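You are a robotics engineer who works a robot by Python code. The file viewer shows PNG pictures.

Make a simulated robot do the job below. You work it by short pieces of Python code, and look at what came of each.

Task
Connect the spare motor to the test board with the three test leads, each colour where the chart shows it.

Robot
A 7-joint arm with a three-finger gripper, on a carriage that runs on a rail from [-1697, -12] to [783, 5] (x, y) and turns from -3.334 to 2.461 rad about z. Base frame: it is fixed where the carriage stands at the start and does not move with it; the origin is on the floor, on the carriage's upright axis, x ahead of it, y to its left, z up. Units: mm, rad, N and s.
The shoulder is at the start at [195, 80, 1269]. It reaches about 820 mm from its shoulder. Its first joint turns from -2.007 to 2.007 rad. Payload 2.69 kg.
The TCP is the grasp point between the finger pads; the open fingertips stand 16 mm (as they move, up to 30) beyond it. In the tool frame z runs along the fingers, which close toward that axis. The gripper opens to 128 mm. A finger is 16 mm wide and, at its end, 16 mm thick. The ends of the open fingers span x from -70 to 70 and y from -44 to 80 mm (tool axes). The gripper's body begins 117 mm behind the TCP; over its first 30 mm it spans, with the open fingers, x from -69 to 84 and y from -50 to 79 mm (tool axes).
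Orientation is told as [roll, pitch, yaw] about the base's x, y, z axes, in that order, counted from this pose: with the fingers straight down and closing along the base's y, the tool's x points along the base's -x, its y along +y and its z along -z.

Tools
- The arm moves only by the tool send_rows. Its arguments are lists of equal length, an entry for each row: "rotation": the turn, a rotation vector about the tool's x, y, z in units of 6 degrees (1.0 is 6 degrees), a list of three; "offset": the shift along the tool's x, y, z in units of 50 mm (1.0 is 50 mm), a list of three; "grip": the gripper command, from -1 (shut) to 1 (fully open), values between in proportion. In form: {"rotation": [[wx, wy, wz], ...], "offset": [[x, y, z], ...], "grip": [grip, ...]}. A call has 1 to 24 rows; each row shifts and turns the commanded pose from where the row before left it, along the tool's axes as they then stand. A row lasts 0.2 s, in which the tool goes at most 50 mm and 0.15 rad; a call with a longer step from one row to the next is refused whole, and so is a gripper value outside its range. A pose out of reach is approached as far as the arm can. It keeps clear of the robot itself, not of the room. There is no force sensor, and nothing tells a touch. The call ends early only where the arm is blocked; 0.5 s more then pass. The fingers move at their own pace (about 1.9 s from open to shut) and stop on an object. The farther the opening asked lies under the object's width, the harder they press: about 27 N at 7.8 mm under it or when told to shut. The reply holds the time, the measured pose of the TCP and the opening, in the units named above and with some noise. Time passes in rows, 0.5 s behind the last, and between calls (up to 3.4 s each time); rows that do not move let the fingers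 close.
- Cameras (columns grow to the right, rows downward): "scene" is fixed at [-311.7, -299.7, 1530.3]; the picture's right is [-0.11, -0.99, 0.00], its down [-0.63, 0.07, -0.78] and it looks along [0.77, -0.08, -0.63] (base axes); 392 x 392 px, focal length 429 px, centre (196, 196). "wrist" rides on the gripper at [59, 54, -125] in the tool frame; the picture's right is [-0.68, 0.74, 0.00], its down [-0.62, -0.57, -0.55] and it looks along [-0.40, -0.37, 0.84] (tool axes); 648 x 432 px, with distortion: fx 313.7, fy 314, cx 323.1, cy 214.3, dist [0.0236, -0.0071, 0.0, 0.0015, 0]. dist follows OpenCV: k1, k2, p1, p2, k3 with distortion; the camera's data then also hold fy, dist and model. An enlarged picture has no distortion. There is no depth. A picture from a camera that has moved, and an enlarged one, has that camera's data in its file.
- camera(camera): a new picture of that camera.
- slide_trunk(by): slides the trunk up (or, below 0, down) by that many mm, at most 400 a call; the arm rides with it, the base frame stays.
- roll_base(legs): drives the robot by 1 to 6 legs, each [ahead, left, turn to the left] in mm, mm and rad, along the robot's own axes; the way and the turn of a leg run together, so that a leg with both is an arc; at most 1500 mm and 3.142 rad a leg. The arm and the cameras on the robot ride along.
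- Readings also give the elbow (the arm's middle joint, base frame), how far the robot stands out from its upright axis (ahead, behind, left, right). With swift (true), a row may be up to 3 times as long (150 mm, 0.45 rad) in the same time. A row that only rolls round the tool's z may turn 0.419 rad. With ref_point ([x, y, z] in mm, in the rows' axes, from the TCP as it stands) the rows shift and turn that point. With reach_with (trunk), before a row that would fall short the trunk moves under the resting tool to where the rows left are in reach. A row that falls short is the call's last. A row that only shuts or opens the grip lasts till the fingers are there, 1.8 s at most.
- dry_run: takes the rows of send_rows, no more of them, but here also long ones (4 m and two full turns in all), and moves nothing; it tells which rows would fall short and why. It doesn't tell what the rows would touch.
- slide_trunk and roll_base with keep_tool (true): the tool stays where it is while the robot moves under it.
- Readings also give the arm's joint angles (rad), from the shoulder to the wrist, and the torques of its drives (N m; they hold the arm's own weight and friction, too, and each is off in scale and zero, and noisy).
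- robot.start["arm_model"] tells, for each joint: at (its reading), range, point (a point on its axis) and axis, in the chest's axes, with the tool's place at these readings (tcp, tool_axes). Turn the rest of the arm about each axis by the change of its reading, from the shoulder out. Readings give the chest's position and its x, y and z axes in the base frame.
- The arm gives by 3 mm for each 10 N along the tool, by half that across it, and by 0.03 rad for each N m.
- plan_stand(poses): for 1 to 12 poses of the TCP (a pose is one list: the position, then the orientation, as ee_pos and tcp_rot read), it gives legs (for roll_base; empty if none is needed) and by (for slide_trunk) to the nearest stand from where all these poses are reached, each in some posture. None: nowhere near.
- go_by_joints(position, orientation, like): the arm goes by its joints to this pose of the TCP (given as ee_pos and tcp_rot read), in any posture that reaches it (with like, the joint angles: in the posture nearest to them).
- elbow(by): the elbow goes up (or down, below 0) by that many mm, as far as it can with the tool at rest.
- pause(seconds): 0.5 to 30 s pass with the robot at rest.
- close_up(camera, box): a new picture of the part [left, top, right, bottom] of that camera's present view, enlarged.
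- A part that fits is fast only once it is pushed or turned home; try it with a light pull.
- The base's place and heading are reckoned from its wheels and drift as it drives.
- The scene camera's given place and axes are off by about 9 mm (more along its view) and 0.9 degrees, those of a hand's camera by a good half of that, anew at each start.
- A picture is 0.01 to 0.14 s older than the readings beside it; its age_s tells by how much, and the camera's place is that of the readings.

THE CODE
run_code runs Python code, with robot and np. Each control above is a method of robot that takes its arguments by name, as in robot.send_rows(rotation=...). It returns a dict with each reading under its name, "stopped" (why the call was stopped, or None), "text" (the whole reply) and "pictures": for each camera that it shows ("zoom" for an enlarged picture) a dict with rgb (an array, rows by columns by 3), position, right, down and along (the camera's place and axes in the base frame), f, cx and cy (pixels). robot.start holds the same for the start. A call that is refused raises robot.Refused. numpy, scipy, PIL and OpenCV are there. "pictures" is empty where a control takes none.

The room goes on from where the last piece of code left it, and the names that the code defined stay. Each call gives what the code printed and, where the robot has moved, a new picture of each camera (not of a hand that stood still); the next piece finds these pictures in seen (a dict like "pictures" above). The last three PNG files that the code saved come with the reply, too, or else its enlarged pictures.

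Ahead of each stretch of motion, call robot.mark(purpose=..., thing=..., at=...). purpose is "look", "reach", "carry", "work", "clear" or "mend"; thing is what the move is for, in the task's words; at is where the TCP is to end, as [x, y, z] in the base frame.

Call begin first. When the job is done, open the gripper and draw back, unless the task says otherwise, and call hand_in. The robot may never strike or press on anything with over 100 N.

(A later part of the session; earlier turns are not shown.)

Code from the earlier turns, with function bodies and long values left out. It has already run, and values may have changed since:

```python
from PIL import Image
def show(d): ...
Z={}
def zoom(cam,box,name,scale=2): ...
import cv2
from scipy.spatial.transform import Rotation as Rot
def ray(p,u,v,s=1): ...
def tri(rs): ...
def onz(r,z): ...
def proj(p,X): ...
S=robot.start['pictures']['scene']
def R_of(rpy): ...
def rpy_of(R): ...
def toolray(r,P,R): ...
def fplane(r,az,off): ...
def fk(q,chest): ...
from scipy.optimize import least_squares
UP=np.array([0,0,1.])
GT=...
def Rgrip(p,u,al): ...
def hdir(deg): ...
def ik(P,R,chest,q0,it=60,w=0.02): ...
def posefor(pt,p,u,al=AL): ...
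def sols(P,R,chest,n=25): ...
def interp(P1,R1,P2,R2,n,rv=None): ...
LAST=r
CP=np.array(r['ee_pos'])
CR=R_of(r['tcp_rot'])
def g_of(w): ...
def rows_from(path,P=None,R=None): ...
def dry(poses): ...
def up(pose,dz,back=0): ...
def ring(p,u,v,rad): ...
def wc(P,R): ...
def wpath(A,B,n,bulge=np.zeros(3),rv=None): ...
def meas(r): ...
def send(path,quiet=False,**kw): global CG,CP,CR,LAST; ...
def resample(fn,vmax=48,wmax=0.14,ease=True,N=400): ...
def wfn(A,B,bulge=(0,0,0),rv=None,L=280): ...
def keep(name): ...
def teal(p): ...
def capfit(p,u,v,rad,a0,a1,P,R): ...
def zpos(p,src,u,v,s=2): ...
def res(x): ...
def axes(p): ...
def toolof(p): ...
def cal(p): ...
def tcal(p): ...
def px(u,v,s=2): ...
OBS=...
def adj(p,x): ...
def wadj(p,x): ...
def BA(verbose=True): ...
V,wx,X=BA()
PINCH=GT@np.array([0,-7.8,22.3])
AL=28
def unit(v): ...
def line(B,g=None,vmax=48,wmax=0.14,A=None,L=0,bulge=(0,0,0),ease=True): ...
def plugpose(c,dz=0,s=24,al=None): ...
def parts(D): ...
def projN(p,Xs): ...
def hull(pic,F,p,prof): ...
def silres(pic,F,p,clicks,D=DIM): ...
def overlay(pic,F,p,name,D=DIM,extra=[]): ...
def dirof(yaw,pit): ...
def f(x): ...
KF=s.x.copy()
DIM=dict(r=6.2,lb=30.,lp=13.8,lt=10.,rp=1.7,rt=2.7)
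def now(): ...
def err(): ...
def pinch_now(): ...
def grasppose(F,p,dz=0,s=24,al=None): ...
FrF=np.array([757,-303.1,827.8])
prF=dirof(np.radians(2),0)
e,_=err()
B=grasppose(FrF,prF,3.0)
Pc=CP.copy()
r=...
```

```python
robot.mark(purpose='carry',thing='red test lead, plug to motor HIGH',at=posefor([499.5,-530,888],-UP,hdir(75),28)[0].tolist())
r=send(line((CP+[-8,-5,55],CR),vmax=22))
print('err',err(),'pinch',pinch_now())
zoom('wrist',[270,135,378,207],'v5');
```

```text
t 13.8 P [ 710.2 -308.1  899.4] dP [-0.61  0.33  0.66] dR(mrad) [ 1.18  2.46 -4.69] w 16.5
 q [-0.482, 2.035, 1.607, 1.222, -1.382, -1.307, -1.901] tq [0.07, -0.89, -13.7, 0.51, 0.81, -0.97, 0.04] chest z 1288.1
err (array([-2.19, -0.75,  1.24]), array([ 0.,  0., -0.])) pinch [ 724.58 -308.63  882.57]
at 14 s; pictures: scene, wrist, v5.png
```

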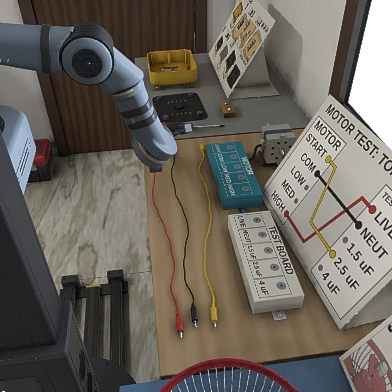

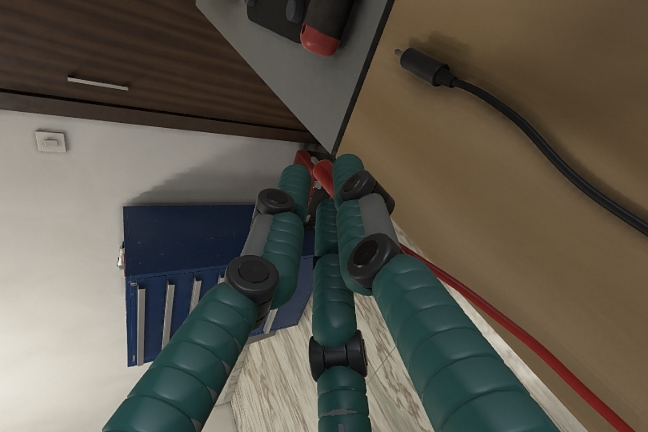

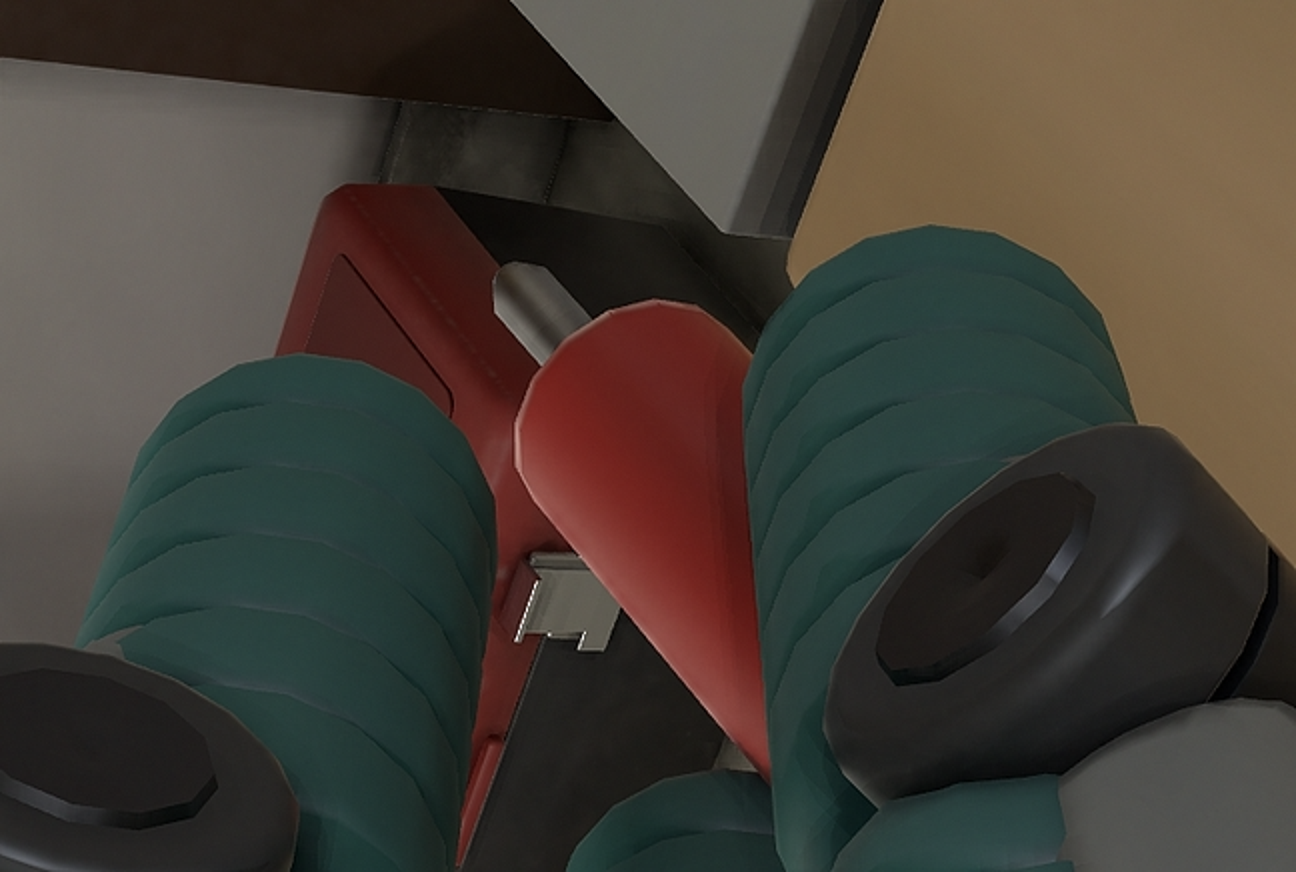

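```python
def gdir(al,sk): # plug direction in tool axes from lean and skew
    return GT@np.array([np.sin(sk),np.sin(al)*np.cos(sk),np.cos(al)*np.cos(sk)])
def inhand(pic,clicks,extra=[],x0=None):
    """x: a, u offset, s, alpha, skew ; extra: [(calibrated world picture, clicks, P, R)]"""
    t=tcal(pic)
    def pose(x):
        p=gdir(x[3],x[4]);a=GT[:,0];u=np.cross(p,a)
        return PINCH+x[0]*a+x[1]*unit(u)+x[2]*p,p
    def f(x):
        F,p=pose(x);out=[silres(t,F,p,clicks,DIM)/0.08,[x[0]/0.2,(x[1]+2.5)/2,x[4]/0.08]]
        for q,c,P,R in extra: out.append(silres(q,P+R@F,R@p,c,DIM)/0.3)
        return np.concatenate(out)
    s=least_squares(f,[0,-2.5,24,np.radians(AL),0] if x0 is None else x0,x_scale='jac')
    sd=np.sqrt(np.diag(np.linalg.inv(s.jac.T@s.jac)))
    print('a,u,s',s.x[:3],'lean,skew',np.degrees(s.x[3:]),'sd',sd[:3],np.degrees(sd[3:]),'max res',np.abs(s.fun).max())
    return pose(s.x)
c5=dict(body=[(657,299),(697,305),(608,312),(560,345),(526,388),(514,431),(520,473),(543,511),(650,641),(760,771),(745,347)],
        pin=[(492,287),(497,268),(516,262),(545,267),(494,309),(535,356),(585,311)])
Fh,ph=inhand(Z['v5'],c5);overlay(tcal(Z['v5']),Fh,ph,'ov',DIM)
def insertpose(H,Fh,ph,az,h=0):
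    """tool pose with the plug upright, its face h above the hole H, the hand leaning toward azimuth az"""
    ut=unit(np.array([0,0,-1.])-ph*(-ph[2]));T=np.array([ph,ut,np.cross(ph,ut)]).T
    u=hdir(az);Wd=np.array([-UP,u,np.cross(-UP,u)]).T;R=Wd@T.T
    return np.array(H)+UP*h-R@Fh,R
SC=lambda p:adj(p,V['scene'])
for n,a in [('chart bl',(265,188)),('chart br',(341,329))]: print(n,onz(ray(SC(S),*a),822))
B=insertpose(X['HIGH']-[0,0,2.5],Fh,ph,75,14+22);print(B[0],rpy_of(B[1]))
path=line(B,L=100,bulge=(0,0,40))
print(len(path),np.array([p+R@PINCH for p,R,g in path])[::2])
dry([(p,R) for p,R,g in path]+[up(B,-40)]);
```

```text
a,u,s [ 0.02 -2.41 23.68] lean,skew [28.04  0.2 ] sd [0.19 0.24 0.37] [0.23 0.19] max res 2.0462897964321667
chart bl [ 545.95 -596.21  822.  ]
chart br [ 108.72 -627.93  822.  ]
[ 504.69 -510.94  937.74] [ 0.26 -0.42 -2.42]
15 [[ 719.8  -312.24  884.84]
 [ 689.27 -332.72  896.  ]
 [ 655.75 -358.04  903.93]
 [ 620.64 -387.97  909.76]
 [ 585.44 -421.9   914.28]
 [ 551.68 -458.93  917.89]
 [ 520.75 -497.93  920.57]
 [ 500.14 -527.71  921.72]]
every row is in reach
at 14 s; pictures: scene, wrist, ov.png
```

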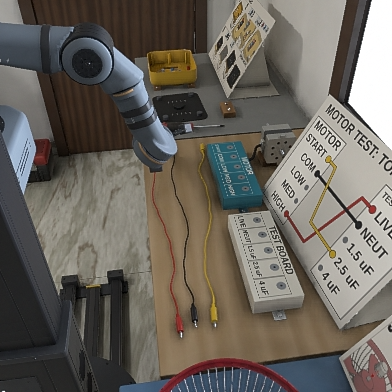

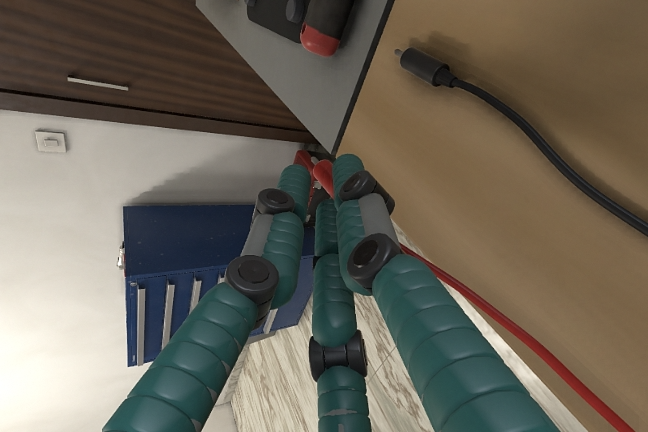

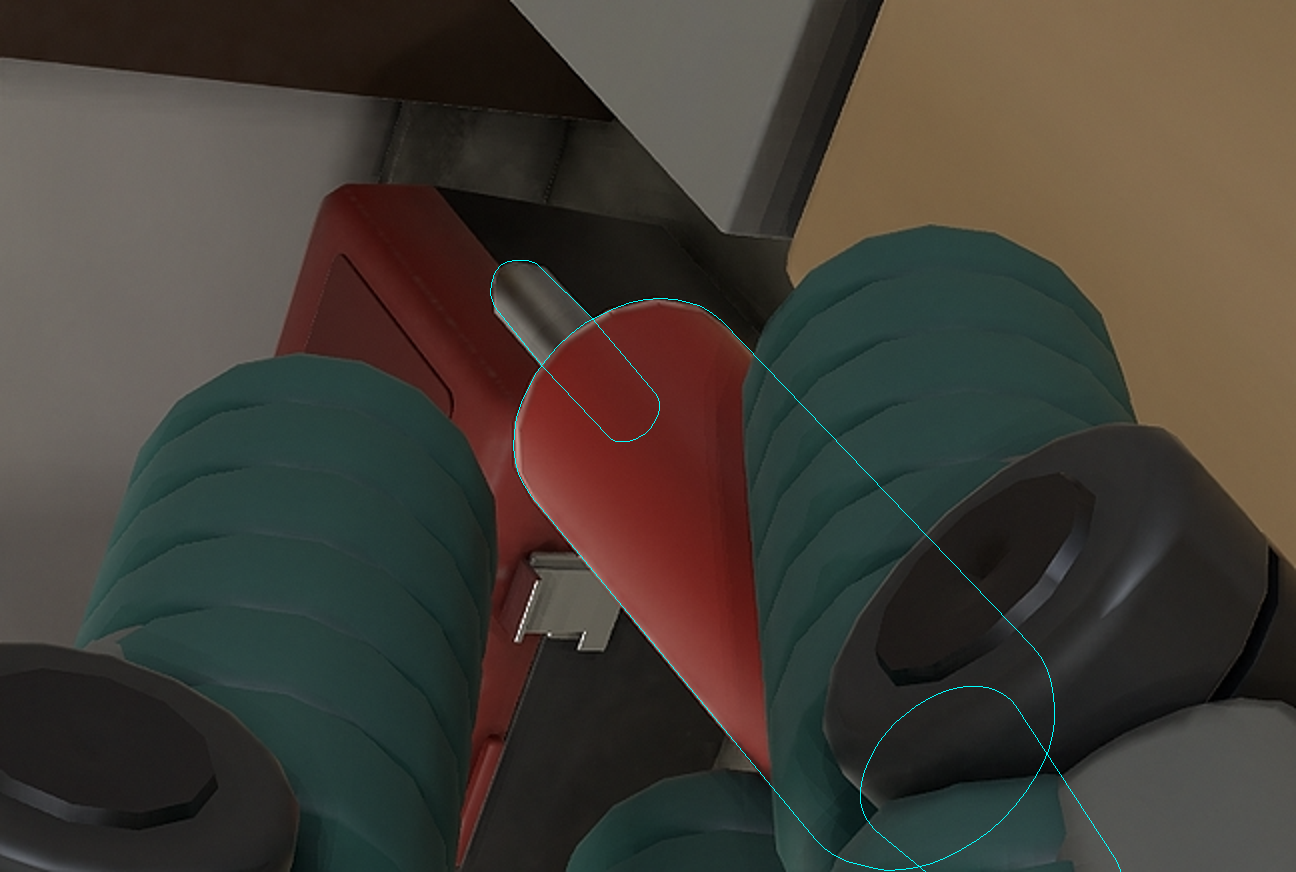

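```python
r=send(path)
print('err',err(),'pinch',pinch_now())
def around(cam,Xw,name,half=54):
    p=robot.camera(camera=cam)['pictures'][cam];Z[name+'_full']=p
    u=proj(cal(p) if cam=='wrist' else SC(p),Xw)
    if cam=='wrist':
        hw,hh=half,half*2/3;u=np.clip(u,[hw,hh],[648-hw,432-hh]);return zoom(cam,[int(u[0]-hw),int(u[1]-hh),int(u[0]-hw)+int(2*hw),int(u[1]-hh)+int(2*hh)],name)
    u=np.clip(u,33,392-33);return zoom(cam,[int(u[0])-32,int(u[1])-32,int(u[0])+33,int(u[1])+33],name)
around('wrist',X['HIGH']+[0,0,20],'v6',72);around('scene',X['HIGH']+[0,0,30],'s6');
```

```text
t 18.5 P [ 505.5 -511.4  938.2] dP [ 0.81 -0.46  0.46] dR(mrad) [ 0.6  -1.39  0.92] w 16.5
 q [0.515, 0.785, 1.007, 2.033, -2.609, 0.468, -2.861] tq [0.01, -0.73, -12.59, 0.72, 0.0, 0.98, 0.02] chest z 1290.2
err (array([-1.39, -1.34,  1.98]), array([ 0.,  0., -0.])) pinch [ 498.8  -529.14  923.7 ]
at 19 s; pictures: scene, wrist, v6.png, s6.png
```

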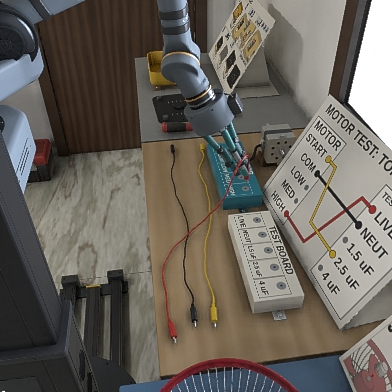

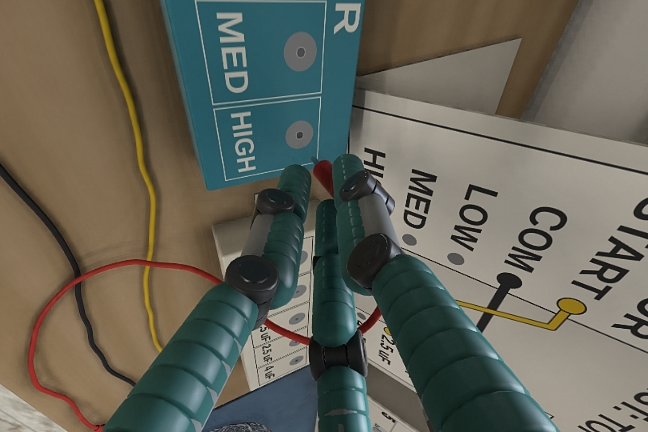

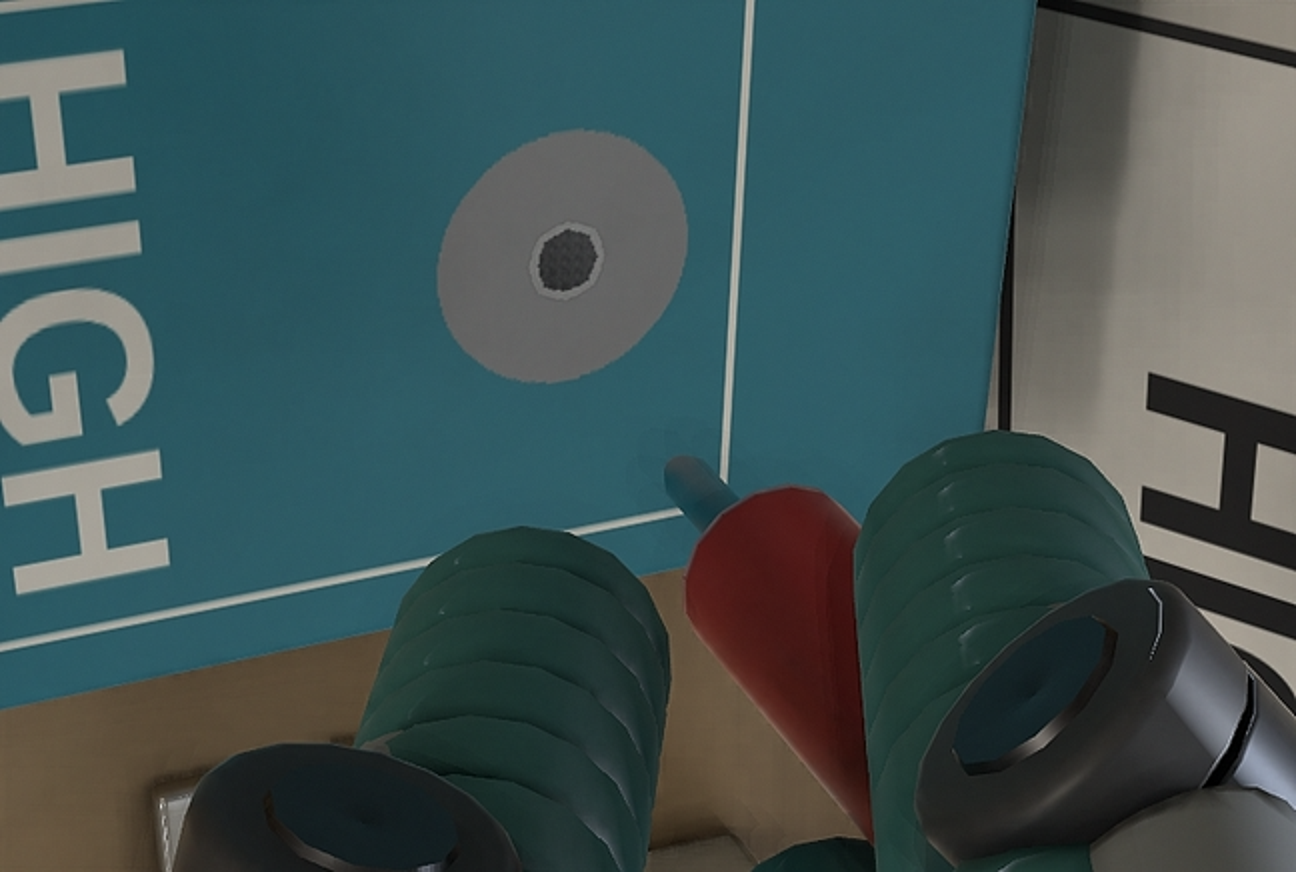

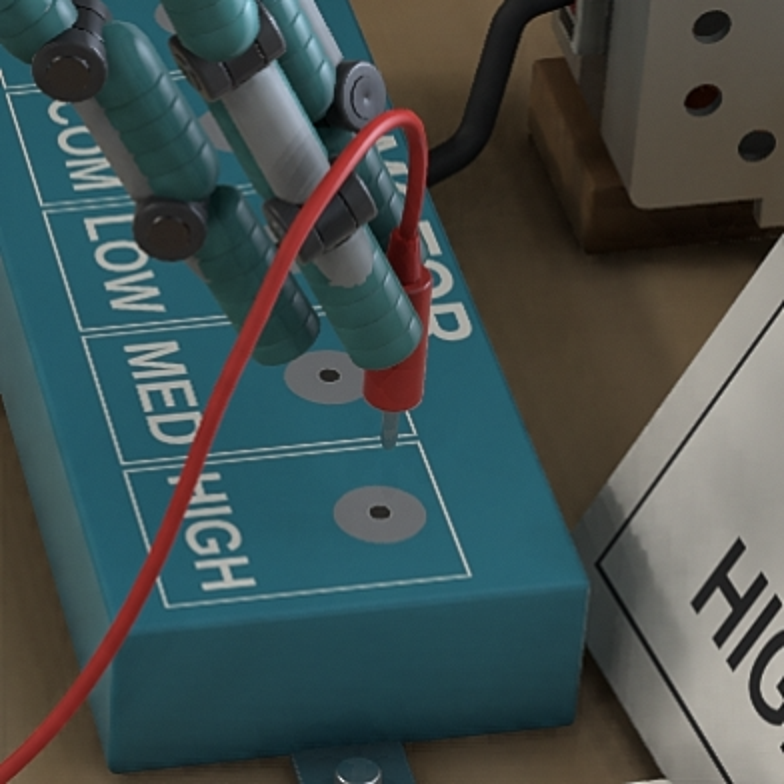

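```python
def addring(view,name):
    pf=robot.camera(camera='wrist')['pictures']['wrist'];u=proj(cal(pf),X[name]);u=np.clip(u,[54,36],[648-54,432-36])
    p=robot.close_up(camera='wrist',box=[int(u[0])-54,int(u[1])-36,int(u[0])+54,int(u[1])+36])['pictures']['zoom']
    q=cal(p);uv=proj(q,X[name]);rad=np.max([np.linalg.norm(proj(q,X[name]+10*hdir(a))-uv) for a in range(0,360,15)])
    for k in range(2): uv,info=ring(p,*uv,rad)
    # perspective shift of the ellipse centre
    C=onz(ray(q,*uv),X[name][2]);(ex,ey),_,_=cv2.fitEllipse(np.float32([proj(q,C+10*hdir(a)) for a in range(0,360,10)]))
    uv=uv-(np.array([ex,ey])-proj(q,C))
    print(name,uv,info,'rad',rad);OBS.append((view,p,name,uv));return p,uv
for n in ['HIGH','MED']: addring('v6',n)
# sharper far-plug points from the model fits
OBS=[o for o in OBS if not(o[0]=='v1')]
pk=dirof(*KF[3:5])
for v,pic in [('v1',Z['v1_k']),('v2',Z['v2_k'])]:
    for n,sv in [('kFt',13.2),('kFb',-40)]: OBS.append((v,pic,n,proj(cal(pic),KF[:3]+sv*pk)))
for v,pic in [('v1',Z['v1_r']),('v3',Z['v3'])]:
    for n,sv in [('rFt',13.2),('rFb',-40)]: OBS.append((v,pic,n,proj(cal(pic),FrF+sv*prF)))
V,wx,X=BA()
c6=dict(body=[(793,487),(823,491),(756,495),(722,514),(697,546),(686,579),(691,609),(760,706),(865,836),(855,522)],pin=[(665,478),(668,463),(683,456),(702,459),(667,493),(700,530),(733,492)])
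Fh,ph=inhand(Z['v6'],c6)
P,R=toolof(Z['v6']);print('face',P+R@Fh,'dir',R@ph,'tip',P+R@(Fh+13.8*ph))
overlay(SC(Z['s6']),P+R@Fh,R@ph,'ov',DIM,[X['HIGH']])
```

```text
HIGH [344.19 187.77] (152.6, 181.9, 65, 0.23) rad 93.93042478331118
MED [350.85 170.92] (196.8, 236.1, 72, 0.3) rad 122.43012471666617
cost 23.581109547883926 zs,zp,pitch 863.3002459825395 828.7621393638511 47.78195968770238 [0.9  0.84 0.16] w [ 0.39 -0.9   1.01] [ 4.39  1.57 -1.17]
scene [-4.78 -4.77  2.8 ] [ 10.2    6.71 -22.34]
v0 [-0.76  0.03 -0.56] [ 0.31  0.17 -0.24]
v1 [-0.01 -0.03 -0.06] [-0.13  0.18  0.08]
v2 [0.14 0.05 0.12] [ 0.08 -0.3   0.08]
v3 [ 0.07 -0.    0.04] [ 0.03 -0.1  -0.04]
v6 [-0.16 -0.01 -0.08] [ 0.04  0.18 -0.05]
1.5 [ 289.38 -532.81  863.3 ]
2.5 [ 241.62 -533.2   863.3 ]
4 [ 193.84 -533.61  863.3 ]
COM [ 645.76 -529.8   863.3 ]
HIGH [ 502.4  -530.98  863.3 ]
LIVE [ 384.94 -531.99  863.3 ]
LOW [ 597.99 -530.18  863.3 ]
MED [ 550.24 -530.64  863.3 ]
NEUT [ 337.16 -532.43  863.3 ]
START [ 693.54 -529.33  863.3 ]
kFb [ 737.89 -369.96  828.76]
kFt [ 790.99 -371.02  828.76]
kNb [ 201.19 -360.05  828.76]
kNt [ 147.93 -358.52  828.76]
rFb [ 718.64 -303.7   828.76]
rFt [ 771.2  -301.57  828.76]
rNb [ 182.01 -327.64  828.76]
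rNt [ 128.71 -329.62  828.76]
yFb [ 731.14 -456.05  828.76]
yFt [ 781.32 -460.74  828.76]
yNb [ 195.23 -400.14  828.76]
yNt [ 142.31 -393.99  828.76]
a,u,s [ 0.17 -2.84 23.73] lean,skew [28.7  -0.02] sd [0.19 0.25 0.37] [0.23 0.19] max res 4.283221873413733
face [ 498.14 -531.6   899.84] dir [ 0.01  0.01 -1.  ] tip [ 498.23 -531.45  886.05]
at 19 s; pictures: ov.png
```

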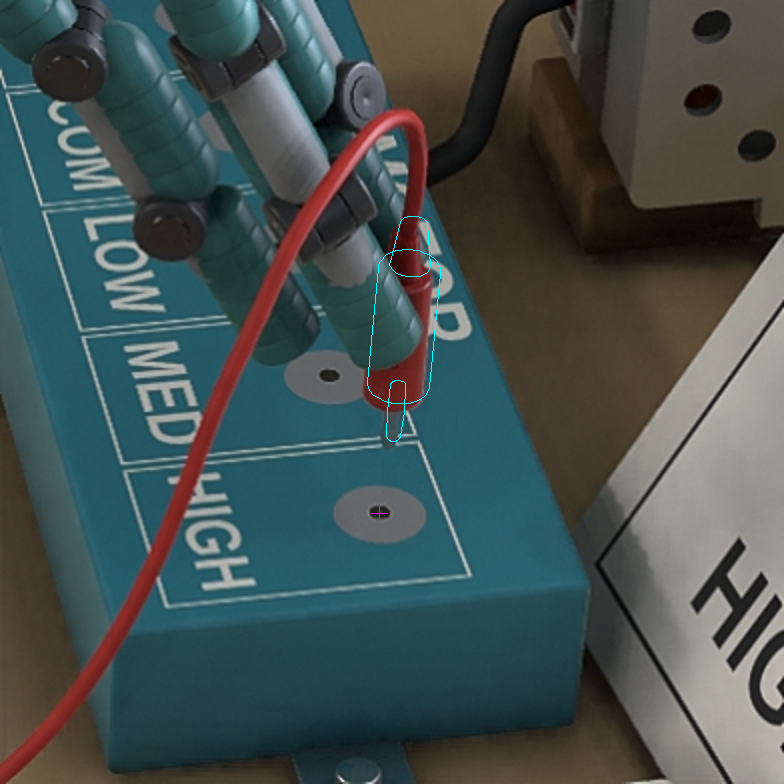

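```python
def sceneshift(spic,clicks,F,p,s=2):
    """shift of the scene camera that makes the model plug fall on the clicked outline"""
    q0=SC(spic);o,d=q0['position'],unit(F-q0['position']);e1=unit(np.cross(d,UP));e2=np.cross(d,e1)
    cl={k:[((a+0.5)*2/s-0.5,(b+0.5)*2/s-0.5) for a,b in v] for k,v in clicks.items()}
    r=least_squares(lambda x:silres(q0,F+x[0]*e1+x[1]*e2,p,cl,DIM),[0,0]);print('scene shift',r.x,'res',np.abs(r.fun).max())
    return -(r.x[0]*e1+r.x[1]*e2)
def obs(view,name): return [o for o in OBS if o[0]==view and o[2]==name][-1]
def hole(name,wpic,wuv,sh):
    o=obs('scene',name);a,d=ray(SC(o[1]),*o[3]);H,res=tri([(a+sh,d),ray(cal(wpic),*wuv)]);print('hole',H,res);return H
sh=sceneshift(Z['s6'],dict(body=[(363,398),(365,375),(421,398),(431,286),(392,412),(427,340),(375,409),(410,408)],pin=[(382,438),(397,432),(389,449)]),P+R@Fh,R@ph)
o=obs('v6','HIGH');H=hole('HIGH',o[1],o[3],sh)
def servo(H,Fh,ph,h,az):
    """command that puts the plug's face h above H, allowing for the present following error"""
    P,R=now();Pd,Rd=insertpose(H,Fh,ph,az,h)
    dR=Rd@R.T;Rc=dR@CR
    tip=Fh+13.8*ph
    return (Pd+Rd@tip)-((P+R@tip)-(CP+CR@tip))-Rc@tip,Rc
B=servo(H,Fh,ph,13.8+4,75);print(B[0]-CP)
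dry([B,up(B,-20)])
r=send(line(B,vmax=8))
P,R=now();print('tip-H',P+R@(Fh+13.8*ph)-H,R@ph)
around('wrist',H+[0,0,10],'v7',54);around('scene',H+[0,0,20],'s7')
def crop(pic,c,half,name,k=6):
    x0,y0=int(c[0])-half,int(c[1])-half
    Image.fromarray(pic['rgb'][y0:y0+2*half,x0:x0+2*half]).resize((2*half*k,2*half*k),Image.BICUBIC).save(name+'.png');return x0,y0
off7=crop(Z['s7'],proj(SC(Z['s7']),H+[0,0,20]),75,'s7')
```

```text
scene shift [-1.19  1.72] res 0.5378248640029731
hole [ 503.21 -532.37  864.47] [0.13, 0.13]
[  4.94  -0.1  -17.71]
every row is in reach
t 20.4 P [ 509.4 -512.1  921.4] dP [-0.23 -1.06  1.37] dR(mrad) [ 3.84 -6.33 -3.27] w 16.5
 q [0.501, 0.792, 1.068, 2.002, -2.665, 0.504, -2.822] tq [0.2, -0.19, -13.05, 1.02, 0.06, 0.83, 0.02] chest z 1290.2
tip-H [0.21 0.23 4.26] [ 0.01  0.   -1.  ]
at 20 s; pictures: scene, wrist, v7.png, s7.png
```

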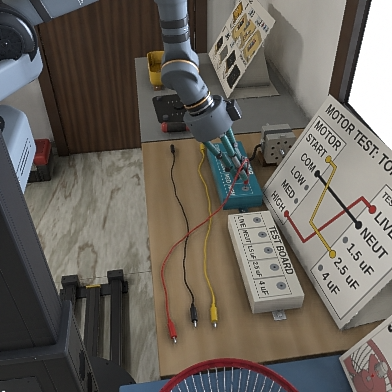

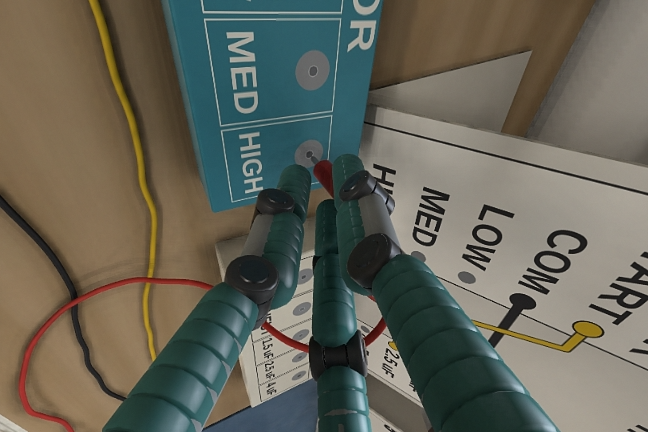

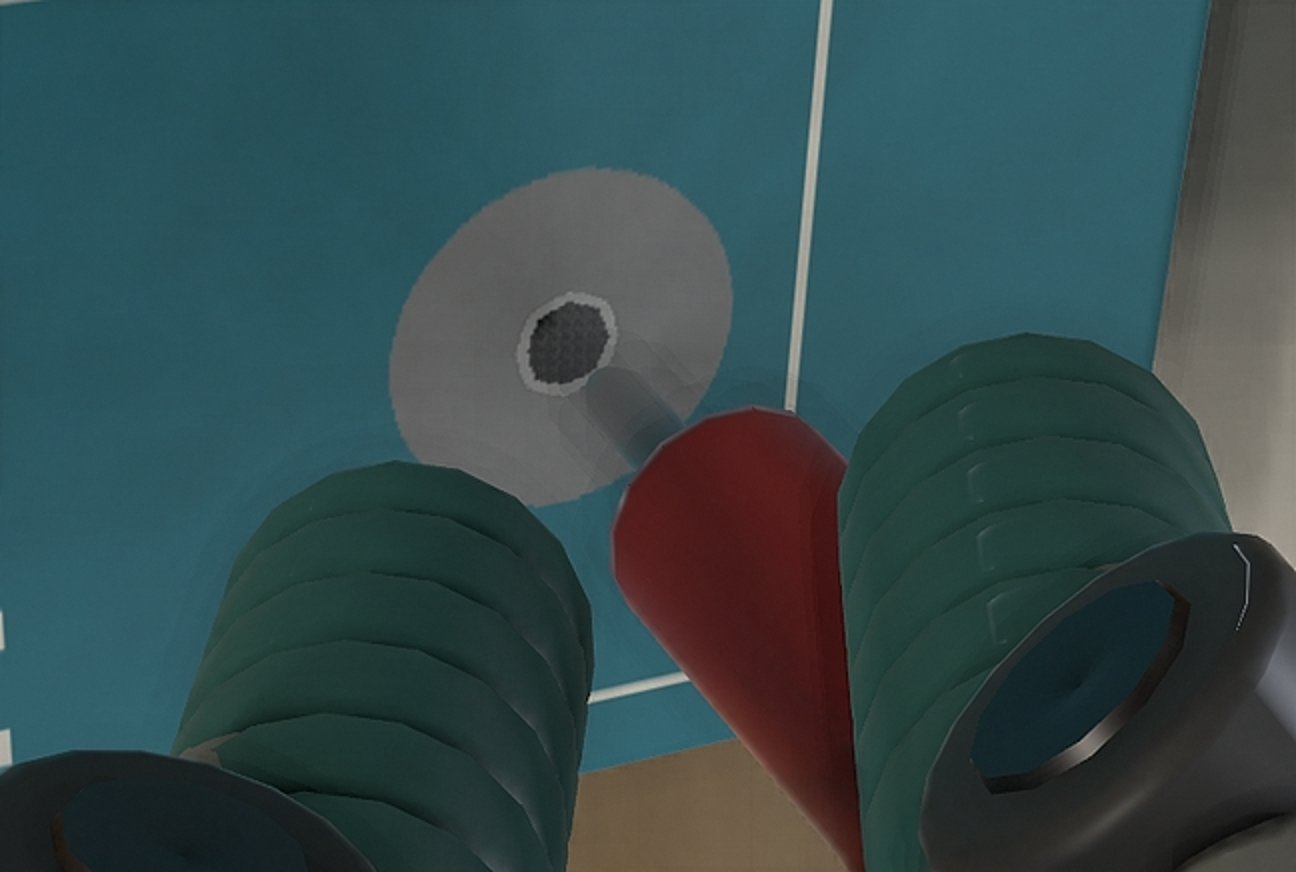

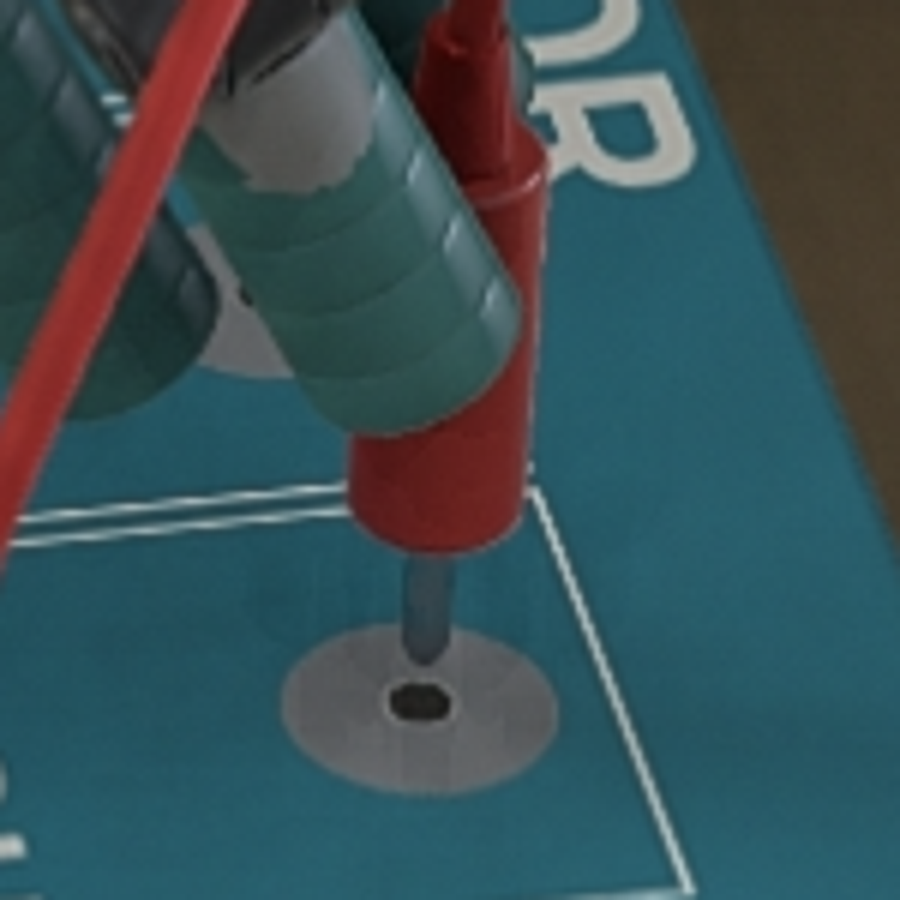

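```python
robot.mark(purpose='work',thing='red test lead, press into motor HIGH',at=(CP-[0,0,19]).tolist())
r=send(line((CP+[-0.2,-0.2,-19.5],CR),vmax=3.5))
P,R=now();print('face-H',P+R@Fh-H,R@ph,'err',err())
around('wrist',H+[0,0,10],'v8',54);around('scene',H+[0,0,20],'s8');off8=crop(Z['s8'],proj(SC(Z['s8']),H+[0,0,15]),75,'s8')
overlay(tcal(Z['v8']),Fh,ph,'v8',DIM)
```

```text
t 22.3 P [ 509.2 -511.8  905.7] dP [-0.23 -0.56  5.17] dR(mrad) [-10.89  -0.71   2.09] w 16.5
 q [0.492, 0.798, 1.129, 1.972, -2.707, 0.55, -2.798] tq [0.83, -0.35, -9.71, 1.78, 0.28, 0.12, 0.0] chest z 1289.3
face-H [0.9  1.7  1.63] [ 0.   -0.01 -1.  ] err (array([0.08, 0.61, 4.94]), array([-0.01, -0.  , -0.  ]))
at 22 s; pictures: scene, wrist, s8.png, v8.png
```

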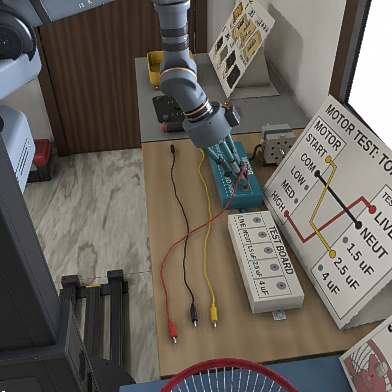

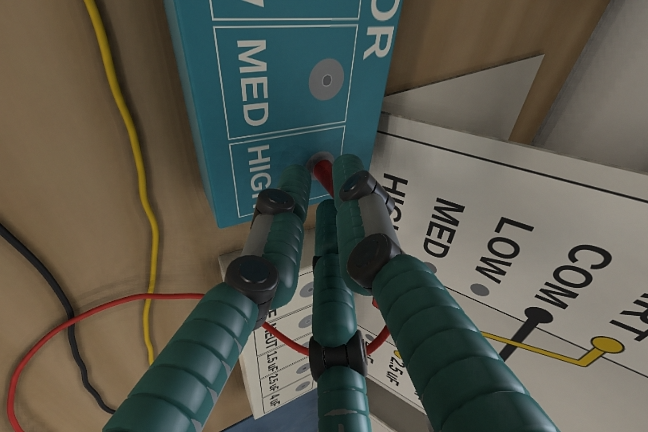

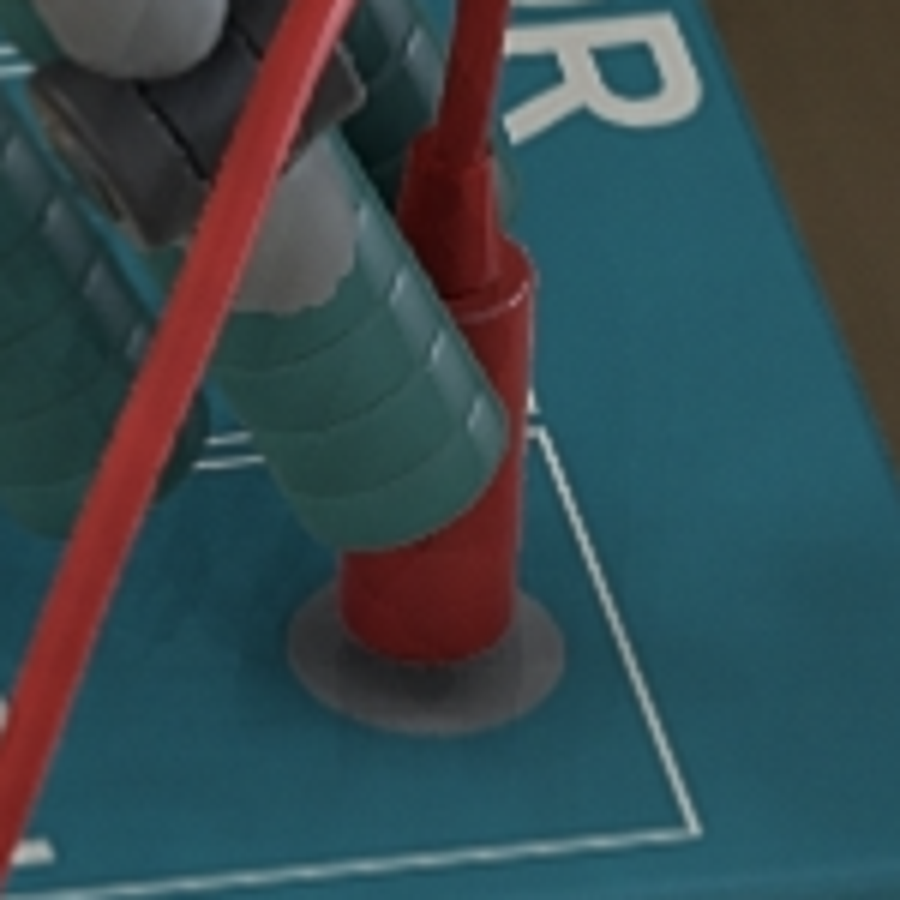

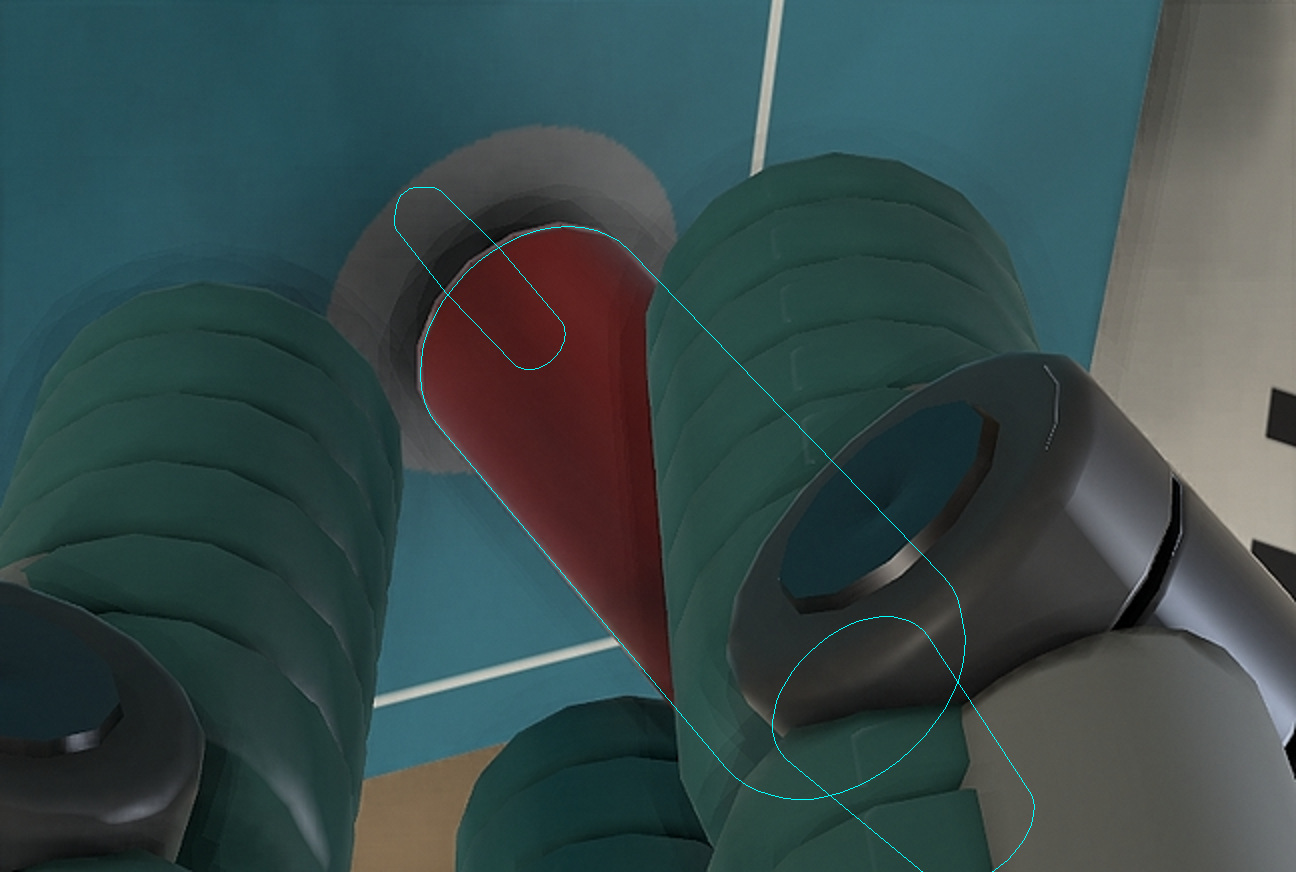

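```python
r=send(line((CP+[0,-0.3,-4],CR),vmax=2))
P,R=now();print('face-H',P+R@Fh-H,R@ph,'err',err())
around('wrist',H+[0,0,10],'v8',54);around('scene',H+[0,0,20],'s8');off8=crop(Z['s8'],proj(SC(Z['s8']),H+[0,0,15]),75,'s8')
overlay(tcal(Z['v8']),Fh,ph,'v8',DIM)
```

```text
t 23.2 P [ 510.  -511.5  902.4] dP [0.57 0.04 5.87] dR(mrad) [-10.2    1.26  -1.74] w 16.5
 q [0.492, 0.796, 1.14, 1.963, -2.71, 0.555, -2.796] tq [0.12, 0.22, -8.62, 2.08, -0.02, 0.0, 0.07] chest z 1289.3
face-H [ 0.07  2.26 -0.18] [-0.   -0.01 -1.  ] err (array([-0.71,  1.52,  7.09]), array([-0.01,  0.  , -0.  ]))
at 23 s; pictures: scene, wrist, s8.png, v8.png
```

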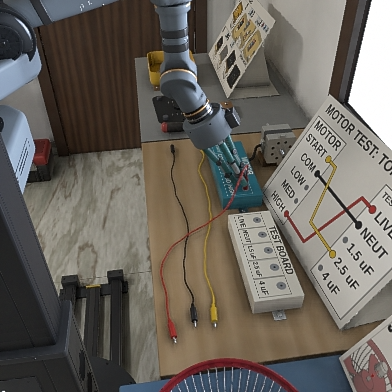

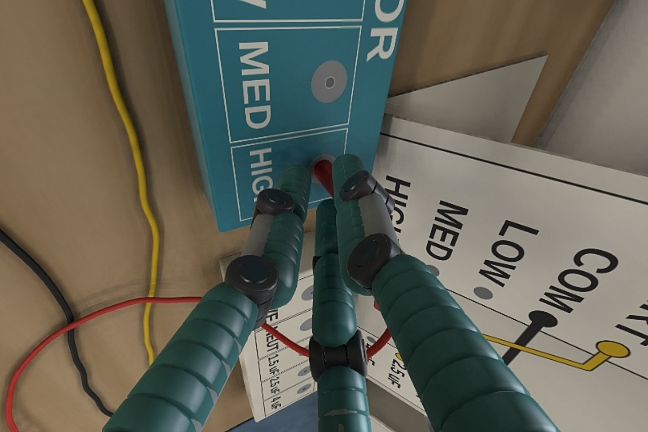

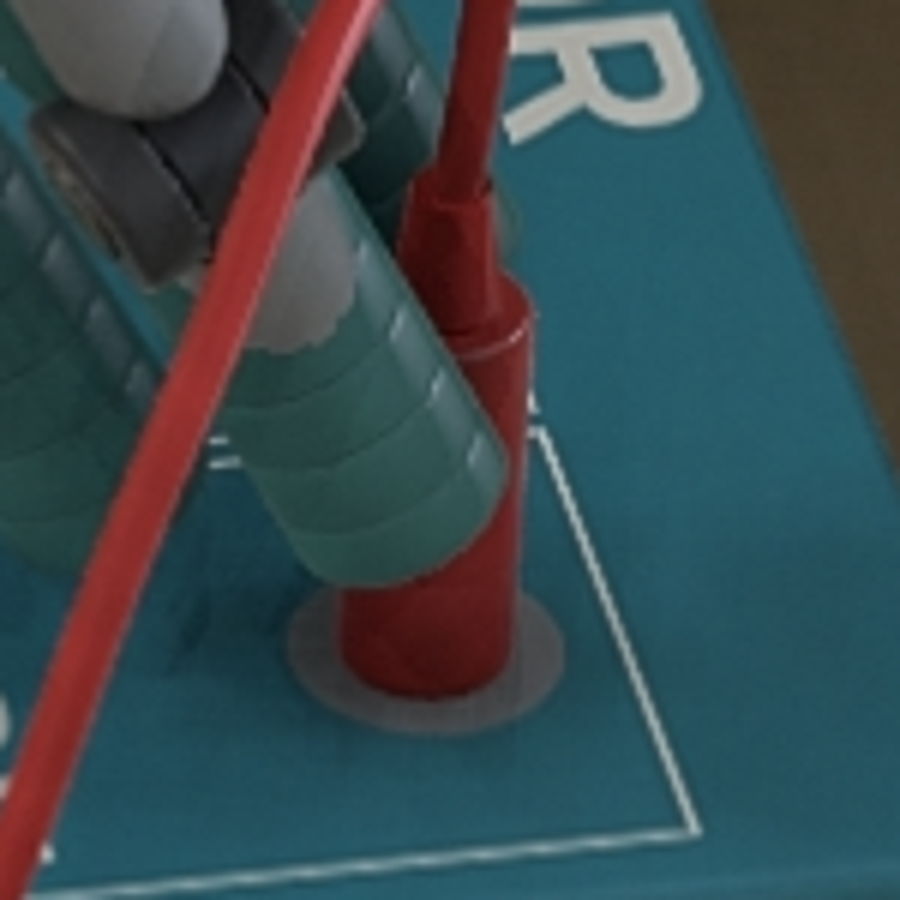

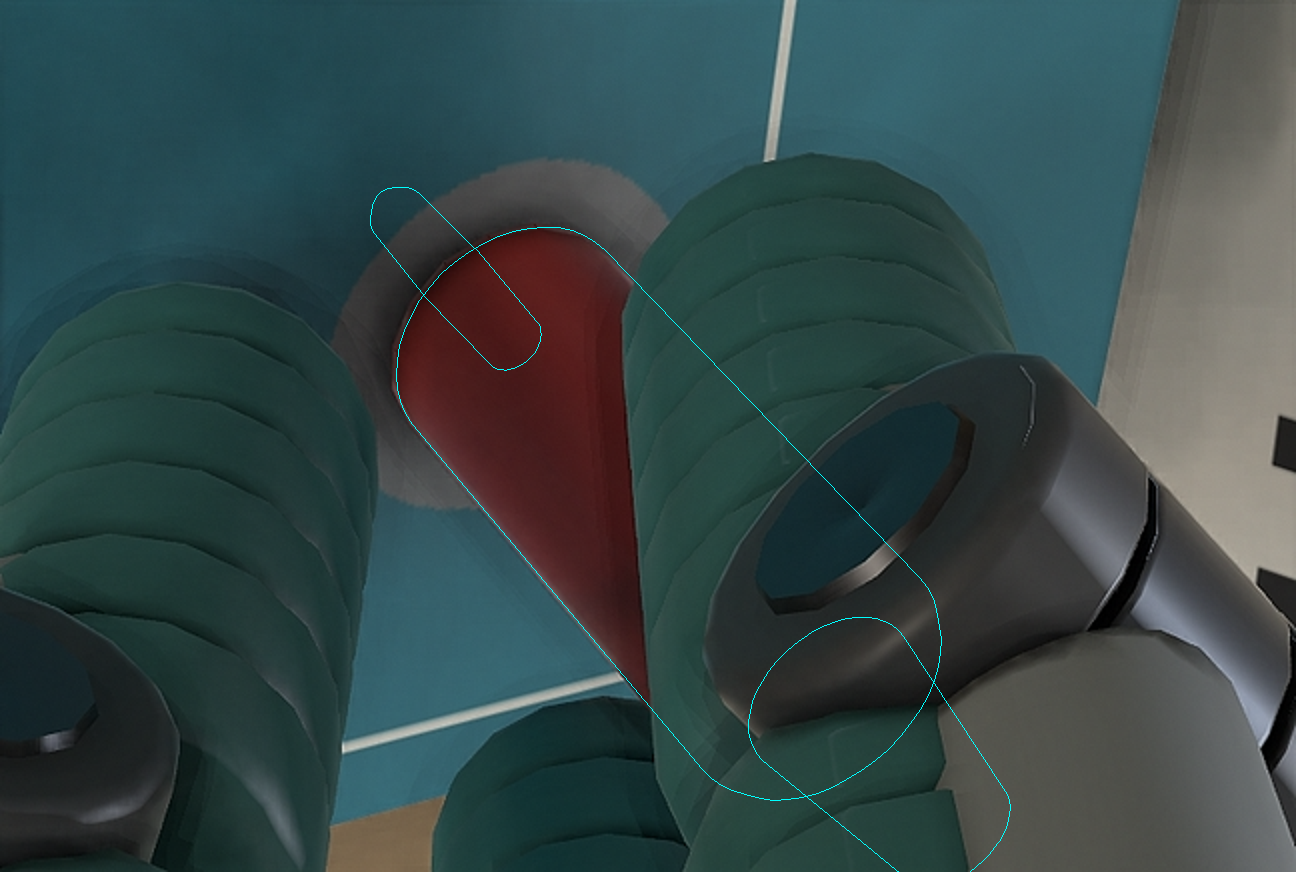

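```python
robot.mark(purpose='work',thing='red test lead, light pull at motor HIGH',at=(CP+[0,0,7.5]).tolist())
r=send(line((CP+[0,0.3,7.5],CR),vmax=4))
P,R=now();print('face-H',P+R@Fh-H,R@ph,'err',err())
around('scene',H+[0,0,20],'s8');off8=crop(Z['s8'],proj(SC(Z['s8']),H+[0,0,15]),75,'s8')
zoom('scene',[145,295,210,360],'s_near2');
```

```text
t 23.8 P [ 509.7 -512.   902.2] dP [ 0.27 -0.76 -1.83] dR(mrad) [ 2.55 -2.13  1.9 ] w 16.5
 q [0.499, 0.792, 1.129, 1.969, -2.704, 0.536, -2.8] tq [0.48, 0.09, -13.94, 1.33, 0.28, 1.15, 0.07] chest z 1290.0
face-H [ 0.44 -0.09  0.39] [ 0.  0. -1.] err (array([-0.47, -1.6 ,  0.41]), array([ 0., -0.,  0.]))
at 24 s; pictures: scene, wrist, s8.png, s_near2.png
```

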